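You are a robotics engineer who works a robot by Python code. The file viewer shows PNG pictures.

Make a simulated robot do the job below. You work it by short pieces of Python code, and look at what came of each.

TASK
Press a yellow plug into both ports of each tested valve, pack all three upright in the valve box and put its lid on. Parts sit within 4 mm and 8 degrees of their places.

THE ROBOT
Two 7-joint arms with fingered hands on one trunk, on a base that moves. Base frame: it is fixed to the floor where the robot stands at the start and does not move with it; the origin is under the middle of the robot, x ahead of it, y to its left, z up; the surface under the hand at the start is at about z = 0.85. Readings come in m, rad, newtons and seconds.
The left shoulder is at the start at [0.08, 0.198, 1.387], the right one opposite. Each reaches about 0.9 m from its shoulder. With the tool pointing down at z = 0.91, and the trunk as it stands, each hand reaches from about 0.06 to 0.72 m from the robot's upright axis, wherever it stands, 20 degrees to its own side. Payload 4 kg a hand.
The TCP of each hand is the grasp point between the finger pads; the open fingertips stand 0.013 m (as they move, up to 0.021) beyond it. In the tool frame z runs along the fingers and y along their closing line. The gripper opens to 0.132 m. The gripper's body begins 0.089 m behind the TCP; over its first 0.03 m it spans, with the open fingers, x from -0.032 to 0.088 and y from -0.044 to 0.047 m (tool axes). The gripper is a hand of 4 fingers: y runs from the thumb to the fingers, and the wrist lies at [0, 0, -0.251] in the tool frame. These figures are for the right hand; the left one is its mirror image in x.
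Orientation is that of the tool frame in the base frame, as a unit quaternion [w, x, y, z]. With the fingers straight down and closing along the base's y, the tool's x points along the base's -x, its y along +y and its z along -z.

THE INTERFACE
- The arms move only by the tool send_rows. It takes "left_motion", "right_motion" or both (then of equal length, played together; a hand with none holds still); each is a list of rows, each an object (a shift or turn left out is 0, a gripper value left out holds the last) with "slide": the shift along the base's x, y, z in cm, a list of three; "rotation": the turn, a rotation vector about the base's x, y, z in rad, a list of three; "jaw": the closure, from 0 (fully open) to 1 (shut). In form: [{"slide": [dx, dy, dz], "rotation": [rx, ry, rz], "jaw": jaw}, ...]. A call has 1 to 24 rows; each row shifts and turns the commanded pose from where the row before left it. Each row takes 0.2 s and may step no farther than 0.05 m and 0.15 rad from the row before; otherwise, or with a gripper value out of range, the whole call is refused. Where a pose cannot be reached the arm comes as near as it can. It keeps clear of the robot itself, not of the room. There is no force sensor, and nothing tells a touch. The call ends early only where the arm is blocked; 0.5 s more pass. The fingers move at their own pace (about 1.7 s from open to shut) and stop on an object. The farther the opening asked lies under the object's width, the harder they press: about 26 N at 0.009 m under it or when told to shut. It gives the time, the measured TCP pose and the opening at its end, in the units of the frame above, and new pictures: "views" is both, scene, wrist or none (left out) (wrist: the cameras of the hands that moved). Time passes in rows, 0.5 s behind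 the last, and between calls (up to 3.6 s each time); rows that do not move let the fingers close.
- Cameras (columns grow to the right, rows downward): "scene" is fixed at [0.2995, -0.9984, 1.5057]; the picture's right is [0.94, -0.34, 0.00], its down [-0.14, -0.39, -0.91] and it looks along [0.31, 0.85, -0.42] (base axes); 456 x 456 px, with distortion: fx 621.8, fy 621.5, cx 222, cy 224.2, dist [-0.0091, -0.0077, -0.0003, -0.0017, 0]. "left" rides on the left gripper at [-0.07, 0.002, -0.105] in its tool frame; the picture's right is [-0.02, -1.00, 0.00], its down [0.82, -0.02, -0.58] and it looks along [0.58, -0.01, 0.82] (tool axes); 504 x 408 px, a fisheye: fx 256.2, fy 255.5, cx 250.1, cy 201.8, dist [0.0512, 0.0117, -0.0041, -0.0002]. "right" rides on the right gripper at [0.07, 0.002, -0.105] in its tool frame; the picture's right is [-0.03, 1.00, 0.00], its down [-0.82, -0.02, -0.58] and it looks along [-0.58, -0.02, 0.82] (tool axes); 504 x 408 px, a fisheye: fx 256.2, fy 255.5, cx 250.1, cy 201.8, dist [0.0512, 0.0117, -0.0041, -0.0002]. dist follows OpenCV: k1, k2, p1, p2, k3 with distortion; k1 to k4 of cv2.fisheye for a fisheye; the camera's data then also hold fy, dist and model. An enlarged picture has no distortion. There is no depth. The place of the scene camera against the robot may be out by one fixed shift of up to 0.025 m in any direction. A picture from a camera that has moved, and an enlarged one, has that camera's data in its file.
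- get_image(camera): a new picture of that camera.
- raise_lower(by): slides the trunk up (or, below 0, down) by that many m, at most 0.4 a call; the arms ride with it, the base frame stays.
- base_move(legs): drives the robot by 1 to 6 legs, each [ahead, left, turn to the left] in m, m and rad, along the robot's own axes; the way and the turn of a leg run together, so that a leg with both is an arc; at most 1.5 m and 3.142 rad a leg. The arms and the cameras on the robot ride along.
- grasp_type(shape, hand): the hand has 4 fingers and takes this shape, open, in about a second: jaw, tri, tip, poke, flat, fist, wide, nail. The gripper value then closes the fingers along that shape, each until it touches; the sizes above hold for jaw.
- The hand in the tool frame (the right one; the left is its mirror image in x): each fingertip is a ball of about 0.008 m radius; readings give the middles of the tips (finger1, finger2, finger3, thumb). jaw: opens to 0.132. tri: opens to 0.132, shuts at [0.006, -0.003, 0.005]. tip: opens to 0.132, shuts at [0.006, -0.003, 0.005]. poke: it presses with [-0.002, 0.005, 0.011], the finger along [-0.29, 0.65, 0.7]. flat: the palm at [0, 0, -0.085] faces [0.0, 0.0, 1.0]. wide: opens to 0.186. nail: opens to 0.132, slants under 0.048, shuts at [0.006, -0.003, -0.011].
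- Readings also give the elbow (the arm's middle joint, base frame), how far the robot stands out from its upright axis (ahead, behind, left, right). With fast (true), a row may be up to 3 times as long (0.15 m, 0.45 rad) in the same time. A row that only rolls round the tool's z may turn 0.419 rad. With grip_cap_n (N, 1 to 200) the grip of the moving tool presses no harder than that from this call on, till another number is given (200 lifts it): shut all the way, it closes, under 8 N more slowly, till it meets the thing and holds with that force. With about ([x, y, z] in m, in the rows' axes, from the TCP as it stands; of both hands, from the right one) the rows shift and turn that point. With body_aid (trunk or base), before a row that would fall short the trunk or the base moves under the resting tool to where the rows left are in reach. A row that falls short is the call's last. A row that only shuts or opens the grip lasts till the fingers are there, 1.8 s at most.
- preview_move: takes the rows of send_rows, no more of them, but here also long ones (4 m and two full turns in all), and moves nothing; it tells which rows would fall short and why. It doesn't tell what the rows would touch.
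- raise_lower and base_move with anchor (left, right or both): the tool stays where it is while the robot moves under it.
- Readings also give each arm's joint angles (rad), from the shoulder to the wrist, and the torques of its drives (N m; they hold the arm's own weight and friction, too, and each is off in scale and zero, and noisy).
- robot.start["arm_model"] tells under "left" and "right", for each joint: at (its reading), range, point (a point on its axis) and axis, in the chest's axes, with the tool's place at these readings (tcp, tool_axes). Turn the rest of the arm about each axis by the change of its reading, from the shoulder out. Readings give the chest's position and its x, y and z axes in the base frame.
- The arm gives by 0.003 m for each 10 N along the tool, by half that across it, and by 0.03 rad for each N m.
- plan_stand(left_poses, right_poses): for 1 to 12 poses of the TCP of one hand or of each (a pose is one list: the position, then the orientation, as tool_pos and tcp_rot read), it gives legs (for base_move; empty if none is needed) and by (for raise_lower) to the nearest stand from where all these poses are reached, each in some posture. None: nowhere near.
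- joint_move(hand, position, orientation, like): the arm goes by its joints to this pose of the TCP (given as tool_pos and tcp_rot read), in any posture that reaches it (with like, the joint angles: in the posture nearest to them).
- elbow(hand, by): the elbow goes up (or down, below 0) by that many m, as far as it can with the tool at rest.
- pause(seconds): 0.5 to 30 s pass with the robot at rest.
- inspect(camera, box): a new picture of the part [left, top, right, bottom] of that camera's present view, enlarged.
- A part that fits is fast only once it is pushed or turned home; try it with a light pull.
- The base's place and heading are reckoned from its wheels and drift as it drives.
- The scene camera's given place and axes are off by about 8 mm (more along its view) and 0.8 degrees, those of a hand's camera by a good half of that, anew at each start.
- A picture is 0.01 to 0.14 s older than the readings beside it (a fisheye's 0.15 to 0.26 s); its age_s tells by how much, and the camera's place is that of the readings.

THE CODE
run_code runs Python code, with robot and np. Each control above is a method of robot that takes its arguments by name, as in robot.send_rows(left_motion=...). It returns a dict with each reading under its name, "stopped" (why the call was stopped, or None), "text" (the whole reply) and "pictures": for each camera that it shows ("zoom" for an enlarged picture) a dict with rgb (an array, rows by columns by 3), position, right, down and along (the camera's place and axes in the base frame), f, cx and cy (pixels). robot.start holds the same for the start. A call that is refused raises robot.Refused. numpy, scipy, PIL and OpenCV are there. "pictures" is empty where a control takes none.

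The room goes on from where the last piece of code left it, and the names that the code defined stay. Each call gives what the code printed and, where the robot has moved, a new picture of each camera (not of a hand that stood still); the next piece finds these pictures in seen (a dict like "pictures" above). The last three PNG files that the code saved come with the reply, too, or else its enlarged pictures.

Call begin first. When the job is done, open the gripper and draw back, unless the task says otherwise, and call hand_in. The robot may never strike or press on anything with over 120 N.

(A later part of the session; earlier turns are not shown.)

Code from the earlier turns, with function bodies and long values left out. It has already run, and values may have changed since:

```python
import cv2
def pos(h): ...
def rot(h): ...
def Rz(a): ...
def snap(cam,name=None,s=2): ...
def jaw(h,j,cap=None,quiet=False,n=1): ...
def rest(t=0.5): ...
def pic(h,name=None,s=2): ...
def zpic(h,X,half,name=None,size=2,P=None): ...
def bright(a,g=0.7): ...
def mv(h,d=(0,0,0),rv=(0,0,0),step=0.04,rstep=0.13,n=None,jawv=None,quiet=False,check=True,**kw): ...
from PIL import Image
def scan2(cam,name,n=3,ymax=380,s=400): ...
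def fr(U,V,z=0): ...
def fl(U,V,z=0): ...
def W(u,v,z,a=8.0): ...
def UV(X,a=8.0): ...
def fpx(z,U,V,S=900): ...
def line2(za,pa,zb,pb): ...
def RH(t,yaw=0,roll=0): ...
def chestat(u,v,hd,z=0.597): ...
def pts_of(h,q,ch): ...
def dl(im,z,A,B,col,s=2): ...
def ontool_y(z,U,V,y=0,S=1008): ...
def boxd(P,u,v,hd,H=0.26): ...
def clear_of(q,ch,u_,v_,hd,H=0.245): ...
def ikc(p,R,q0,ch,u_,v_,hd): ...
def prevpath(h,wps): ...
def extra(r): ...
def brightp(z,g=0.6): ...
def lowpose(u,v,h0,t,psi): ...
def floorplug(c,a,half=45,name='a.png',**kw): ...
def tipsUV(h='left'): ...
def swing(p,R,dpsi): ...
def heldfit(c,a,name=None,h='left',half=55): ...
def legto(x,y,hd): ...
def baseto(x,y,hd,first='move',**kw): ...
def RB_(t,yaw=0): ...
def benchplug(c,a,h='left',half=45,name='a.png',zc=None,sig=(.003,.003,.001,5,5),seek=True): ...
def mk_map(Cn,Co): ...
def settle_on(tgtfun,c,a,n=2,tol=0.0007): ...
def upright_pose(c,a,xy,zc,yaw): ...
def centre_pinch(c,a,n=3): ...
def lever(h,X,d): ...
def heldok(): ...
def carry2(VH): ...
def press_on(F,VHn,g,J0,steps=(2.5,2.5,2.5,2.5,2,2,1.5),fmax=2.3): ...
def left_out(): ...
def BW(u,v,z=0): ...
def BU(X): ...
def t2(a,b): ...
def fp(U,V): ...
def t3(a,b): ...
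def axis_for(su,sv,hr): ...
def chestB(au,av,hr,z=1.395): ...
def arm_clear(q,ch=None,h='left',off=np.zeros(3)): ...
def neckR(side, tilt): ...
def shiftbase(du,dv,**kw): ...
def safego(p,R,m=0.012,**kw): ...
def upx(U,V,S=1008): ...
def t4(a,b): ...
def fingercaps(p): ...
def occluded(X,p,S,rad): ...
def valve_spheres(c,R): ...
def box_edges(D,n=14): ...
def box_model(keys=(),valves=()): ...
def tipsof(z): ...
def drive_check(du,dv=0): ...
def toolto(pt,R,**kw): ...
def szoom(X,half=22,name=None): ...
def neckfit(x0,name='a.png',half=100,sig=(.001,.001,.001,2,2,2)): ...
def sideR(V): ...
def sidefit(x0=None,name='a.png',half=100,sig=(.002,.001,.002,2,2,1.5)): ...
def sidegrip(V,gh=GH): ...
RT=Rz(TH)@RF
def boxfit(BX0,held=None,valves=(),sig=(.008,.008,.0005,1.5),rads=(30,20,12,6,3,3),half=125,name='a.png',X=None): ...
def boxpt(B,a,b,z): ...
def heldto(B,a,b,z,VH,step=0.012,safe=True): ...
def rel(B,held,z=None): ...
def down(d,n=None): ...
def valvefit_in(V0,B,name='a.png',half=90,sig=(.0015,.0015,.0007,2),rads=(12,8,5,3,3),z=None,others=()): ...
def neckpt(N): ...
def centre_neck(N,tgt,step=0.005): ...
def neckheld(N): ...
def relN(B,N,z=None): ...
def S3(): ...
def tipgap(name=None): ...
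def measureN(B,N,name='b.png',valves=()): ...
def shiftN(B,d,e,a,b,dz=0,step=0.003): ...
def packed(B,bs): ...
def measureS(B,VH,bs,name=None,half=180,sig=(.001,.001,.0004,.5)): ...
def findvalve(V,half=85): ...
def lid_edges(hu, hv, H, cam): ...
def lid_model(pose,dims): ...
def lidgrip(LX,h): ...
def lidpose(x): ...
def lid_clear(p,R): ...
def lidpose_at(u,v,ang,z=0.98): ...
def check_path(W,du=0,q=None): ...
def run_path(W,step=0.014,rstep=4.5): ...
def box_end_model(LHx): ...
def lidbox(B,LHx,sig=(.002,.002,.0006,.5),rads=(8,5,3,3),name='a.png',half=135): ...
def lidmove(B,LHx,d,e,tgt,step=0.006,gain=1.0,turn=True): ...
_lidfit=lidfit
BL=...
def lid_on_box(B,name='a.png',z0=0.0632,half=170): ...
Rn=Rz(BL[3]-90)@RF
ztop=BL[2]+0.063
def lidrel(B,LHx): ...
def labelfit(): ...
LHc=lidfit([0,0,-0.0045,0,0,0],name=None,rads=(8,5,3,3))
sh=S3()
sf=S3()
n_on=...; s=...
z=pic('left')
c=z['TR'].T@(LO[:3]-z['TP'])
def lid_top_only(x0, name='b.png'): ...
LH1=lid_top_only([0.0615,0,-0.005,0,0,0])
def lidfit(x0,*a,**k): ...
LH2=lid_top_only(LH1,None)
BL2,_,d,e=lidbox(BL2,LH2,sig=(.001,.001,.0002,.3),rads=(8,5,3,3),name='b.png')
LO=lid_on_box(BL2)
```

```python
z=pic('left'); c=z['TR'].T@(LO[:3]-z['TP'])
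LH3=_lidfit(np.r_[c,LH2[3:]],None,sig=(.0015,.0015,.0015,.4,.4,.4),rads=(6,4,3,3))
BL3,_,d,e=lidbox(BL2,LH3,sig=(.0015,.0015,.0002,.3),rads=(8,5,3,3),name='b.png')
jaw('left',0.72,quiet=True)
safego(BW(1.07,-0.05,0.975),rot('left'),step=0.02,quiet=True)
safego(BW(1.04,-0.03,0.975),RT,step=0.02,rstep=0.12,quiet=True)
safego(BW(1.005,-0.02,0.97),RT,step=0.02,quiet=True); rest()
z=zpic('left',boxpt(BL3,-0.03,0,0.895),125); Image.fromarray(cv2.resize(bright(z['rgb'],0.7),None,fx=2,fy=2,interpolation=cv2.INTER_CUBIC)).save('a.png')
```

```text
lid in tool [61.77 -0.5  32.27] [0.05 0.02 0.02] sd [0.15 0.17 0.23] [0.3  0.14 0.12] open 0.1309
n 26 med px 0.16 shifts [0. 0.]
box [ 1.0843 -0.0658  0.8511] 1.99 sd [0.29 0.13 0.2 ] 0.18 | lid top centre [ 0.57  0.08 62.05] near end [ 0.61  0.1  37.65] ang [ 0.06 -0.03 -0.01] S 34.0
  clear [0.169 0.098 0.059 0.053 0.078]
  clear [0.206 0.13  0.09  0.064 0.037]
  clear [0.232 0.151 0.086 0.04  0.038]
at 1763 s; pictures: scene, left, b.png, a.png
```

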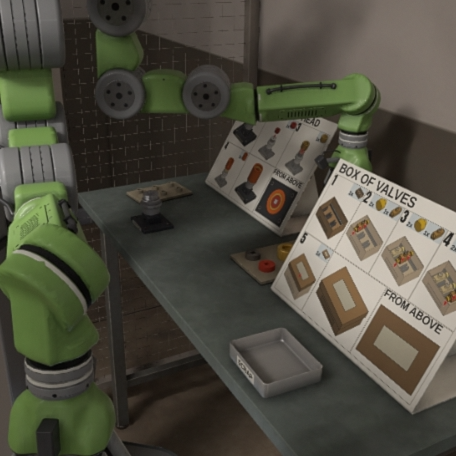

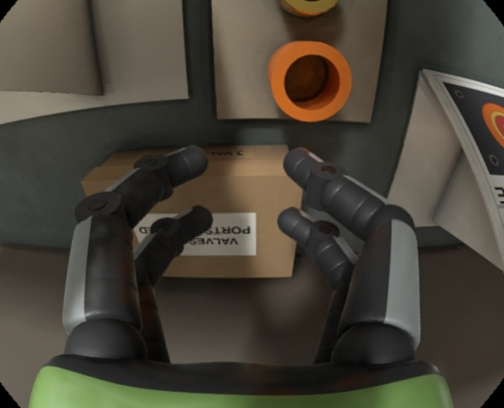

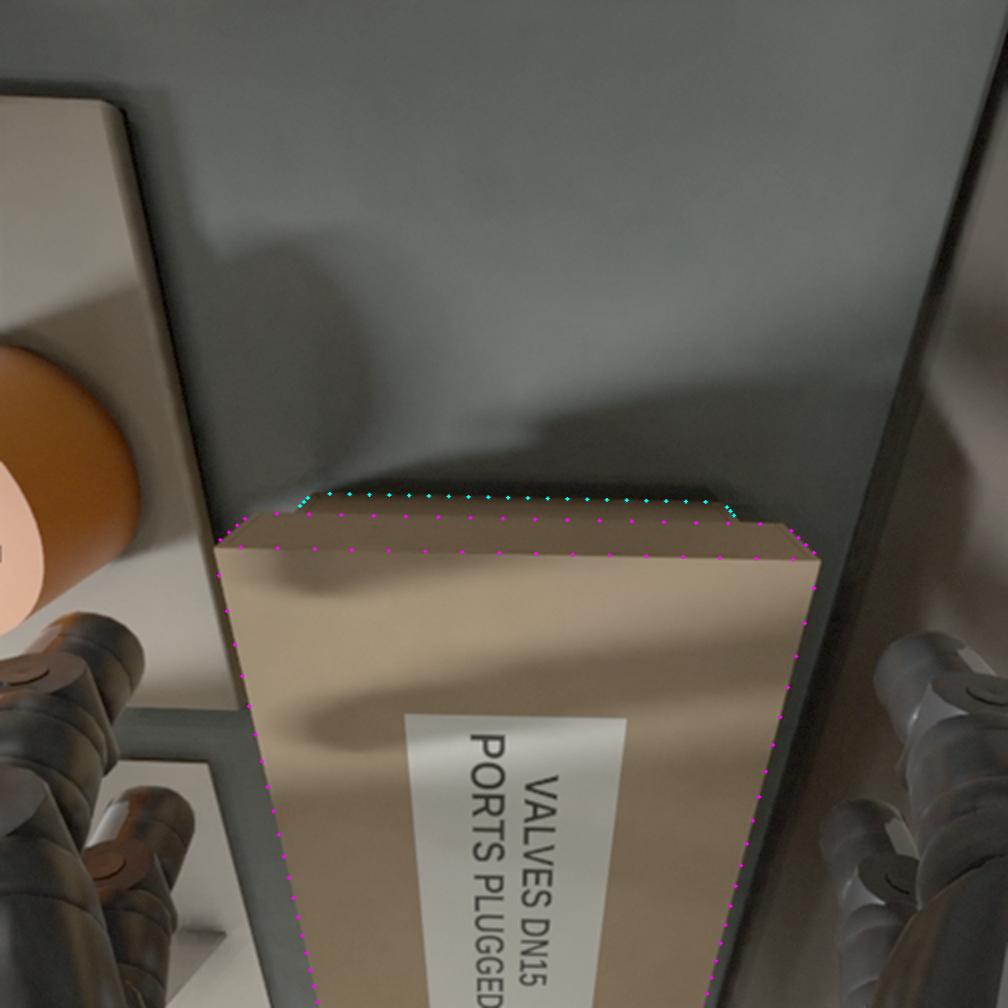

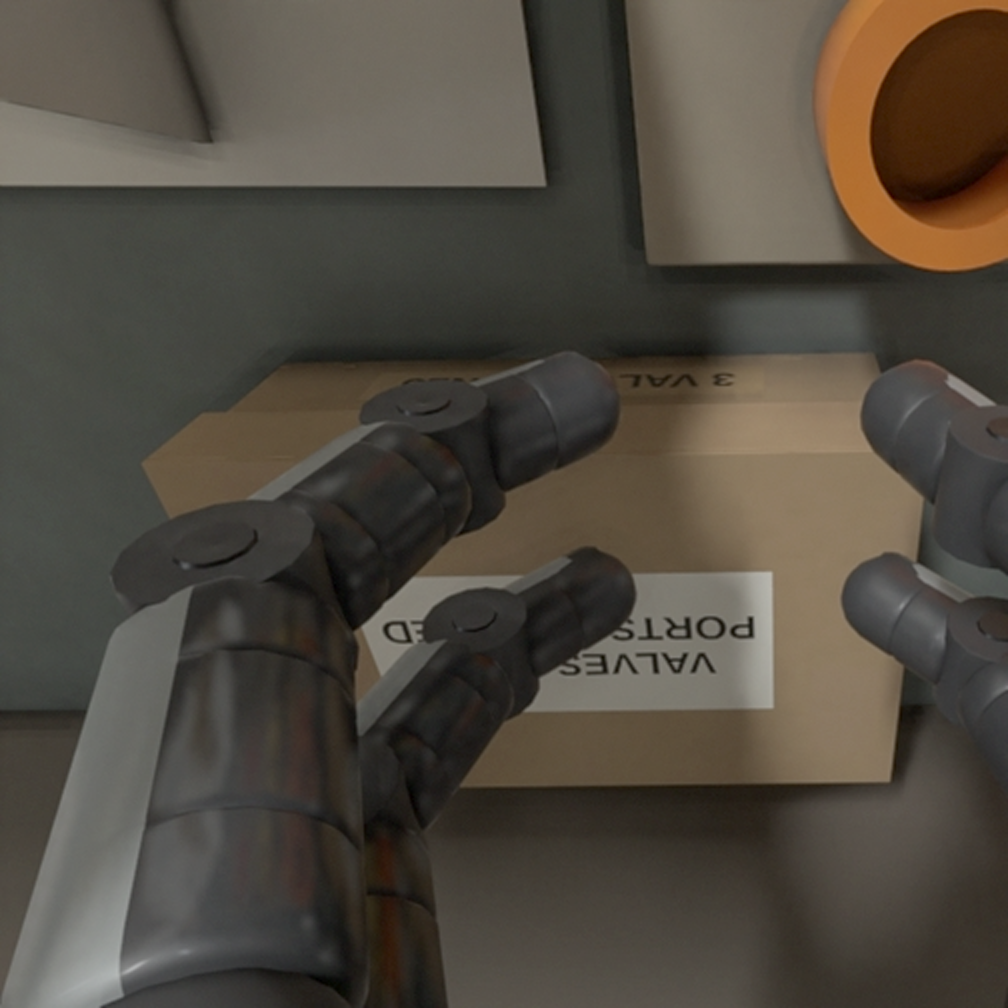

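```python
safego(BW(1.005,0.025,1.0),RT,step=0.02,quiet=True)
assert drive_check(-0.35)>0.015
shiftbase(-0.35,0); jaw('left',0.0,cap=200); jaw('right',0.0); rest(2)
print(BU(pos('left')),BU(pos('right')))
a=robot.start['pictures']['scene']['rgb']; b=snap('scene')['rgb']
Image.fromarray(np.hstack([cv2.resize(bright(i,0.8),None,fx=2,fy=2,interpolation=cv2.INTER_CUBIC) for i in (a,b)])).save('a.png')
z=zpic('left',boxpt(BL3,-0.05,0.0,0.89),75); Image.fromarray(cv2.resize(bright(z['rgb'],0.7)[::-1,::-1],None,fx=2,fy=2,interpolation=cv2.INTER_CUBIC)).save('b.png')
```

```text
clear [0.253 0.179 0.125 0.067 0.082]
drive clearance 0.051
base [0.0271, 0.1033] -28.5 [] None
jaw 0.0 0.1308 [[-0.0181, 0.0744, 0.005], [0.0178, 0.0737, 0.0042], [0.0181, -0.0738, 0.0044], [-0.0182, -0.0741, 0.0048]]
jaw 0.0 0.1318 [[0.0181, 0.0732, 0.0051], [-0.018, 0.0741, 0.0048], [-0.0179, -0.0739, 0.0052], [0.0189, -0.0743, 0.0061]]
[0.6495 0.0269 0.9988] [-0.0925 -0.5778  0.9877]
at 1771 s; pictures: scene, right, left, a.png, b.png
```

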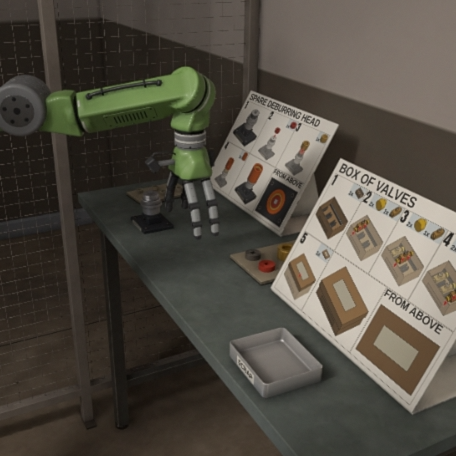

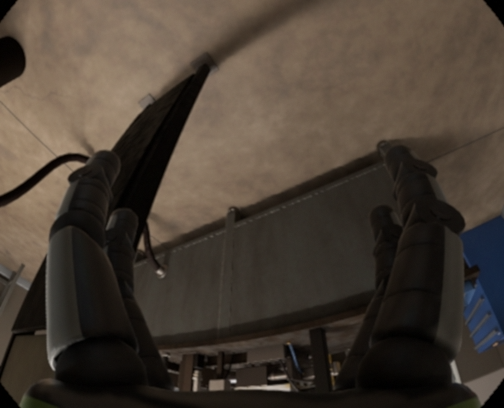

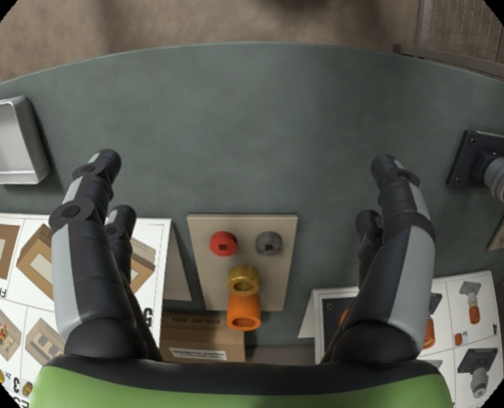

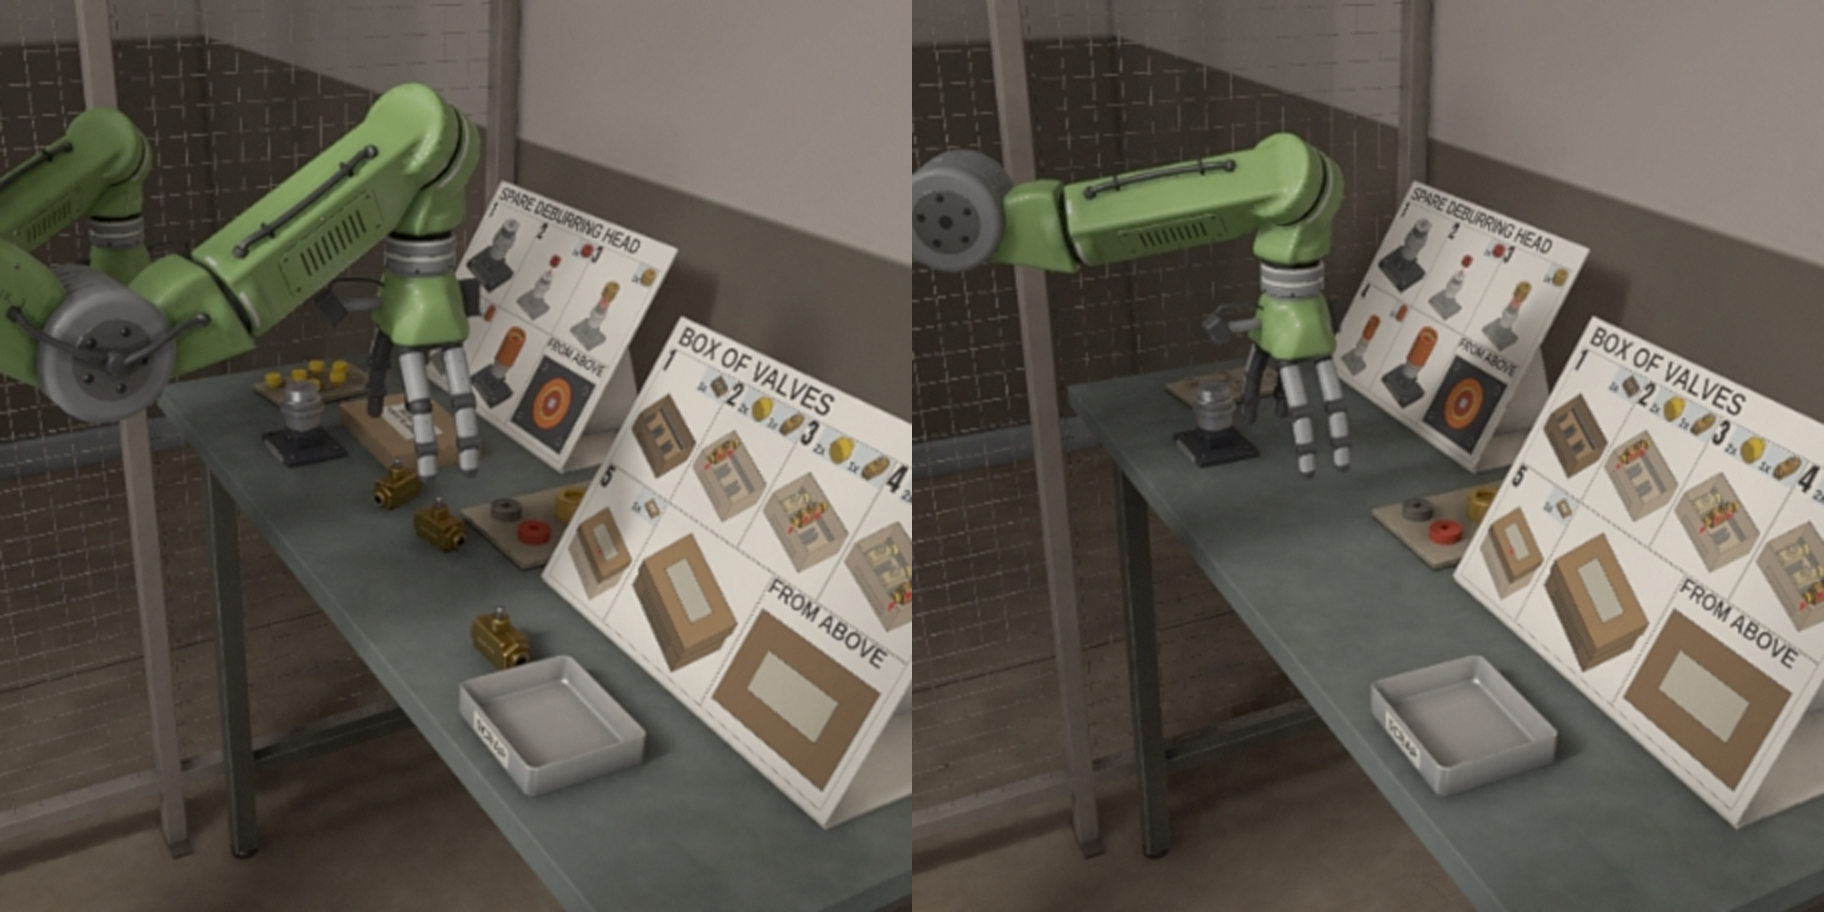

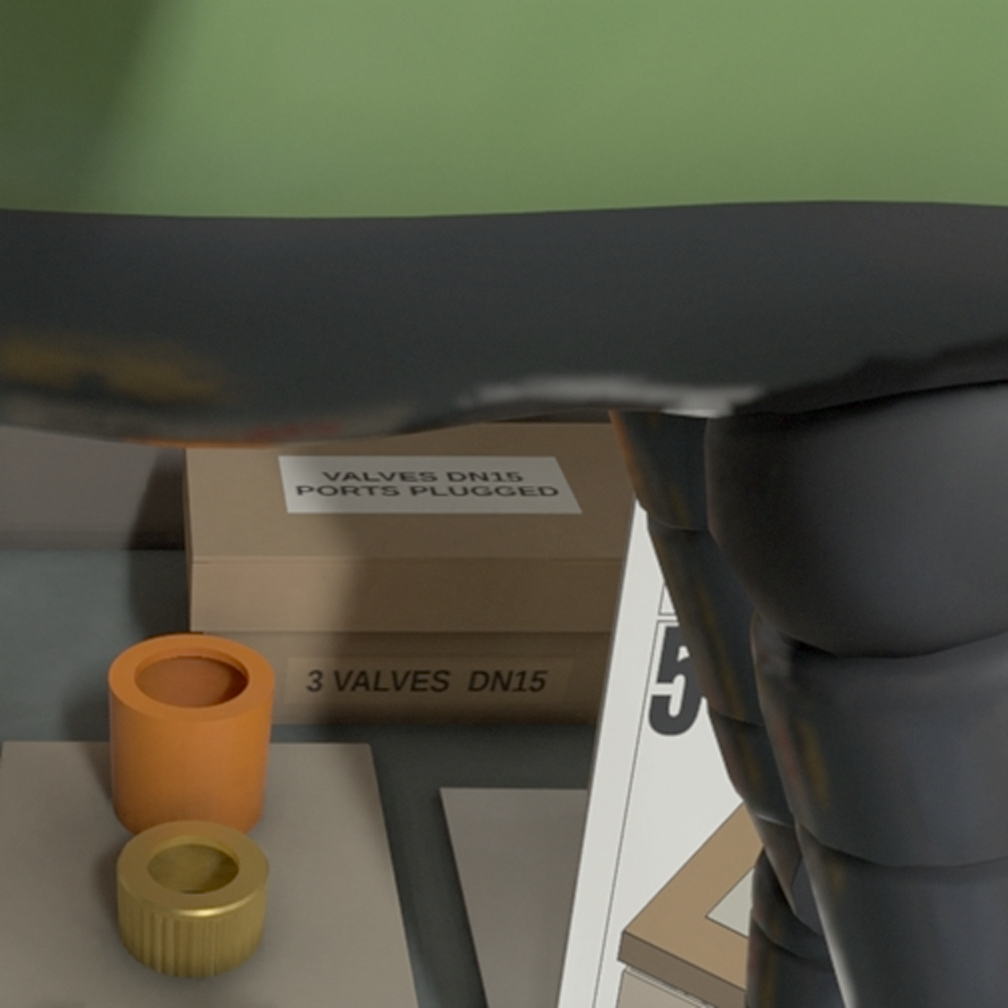

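Request:
hand_in()

```text
Handed in.
```

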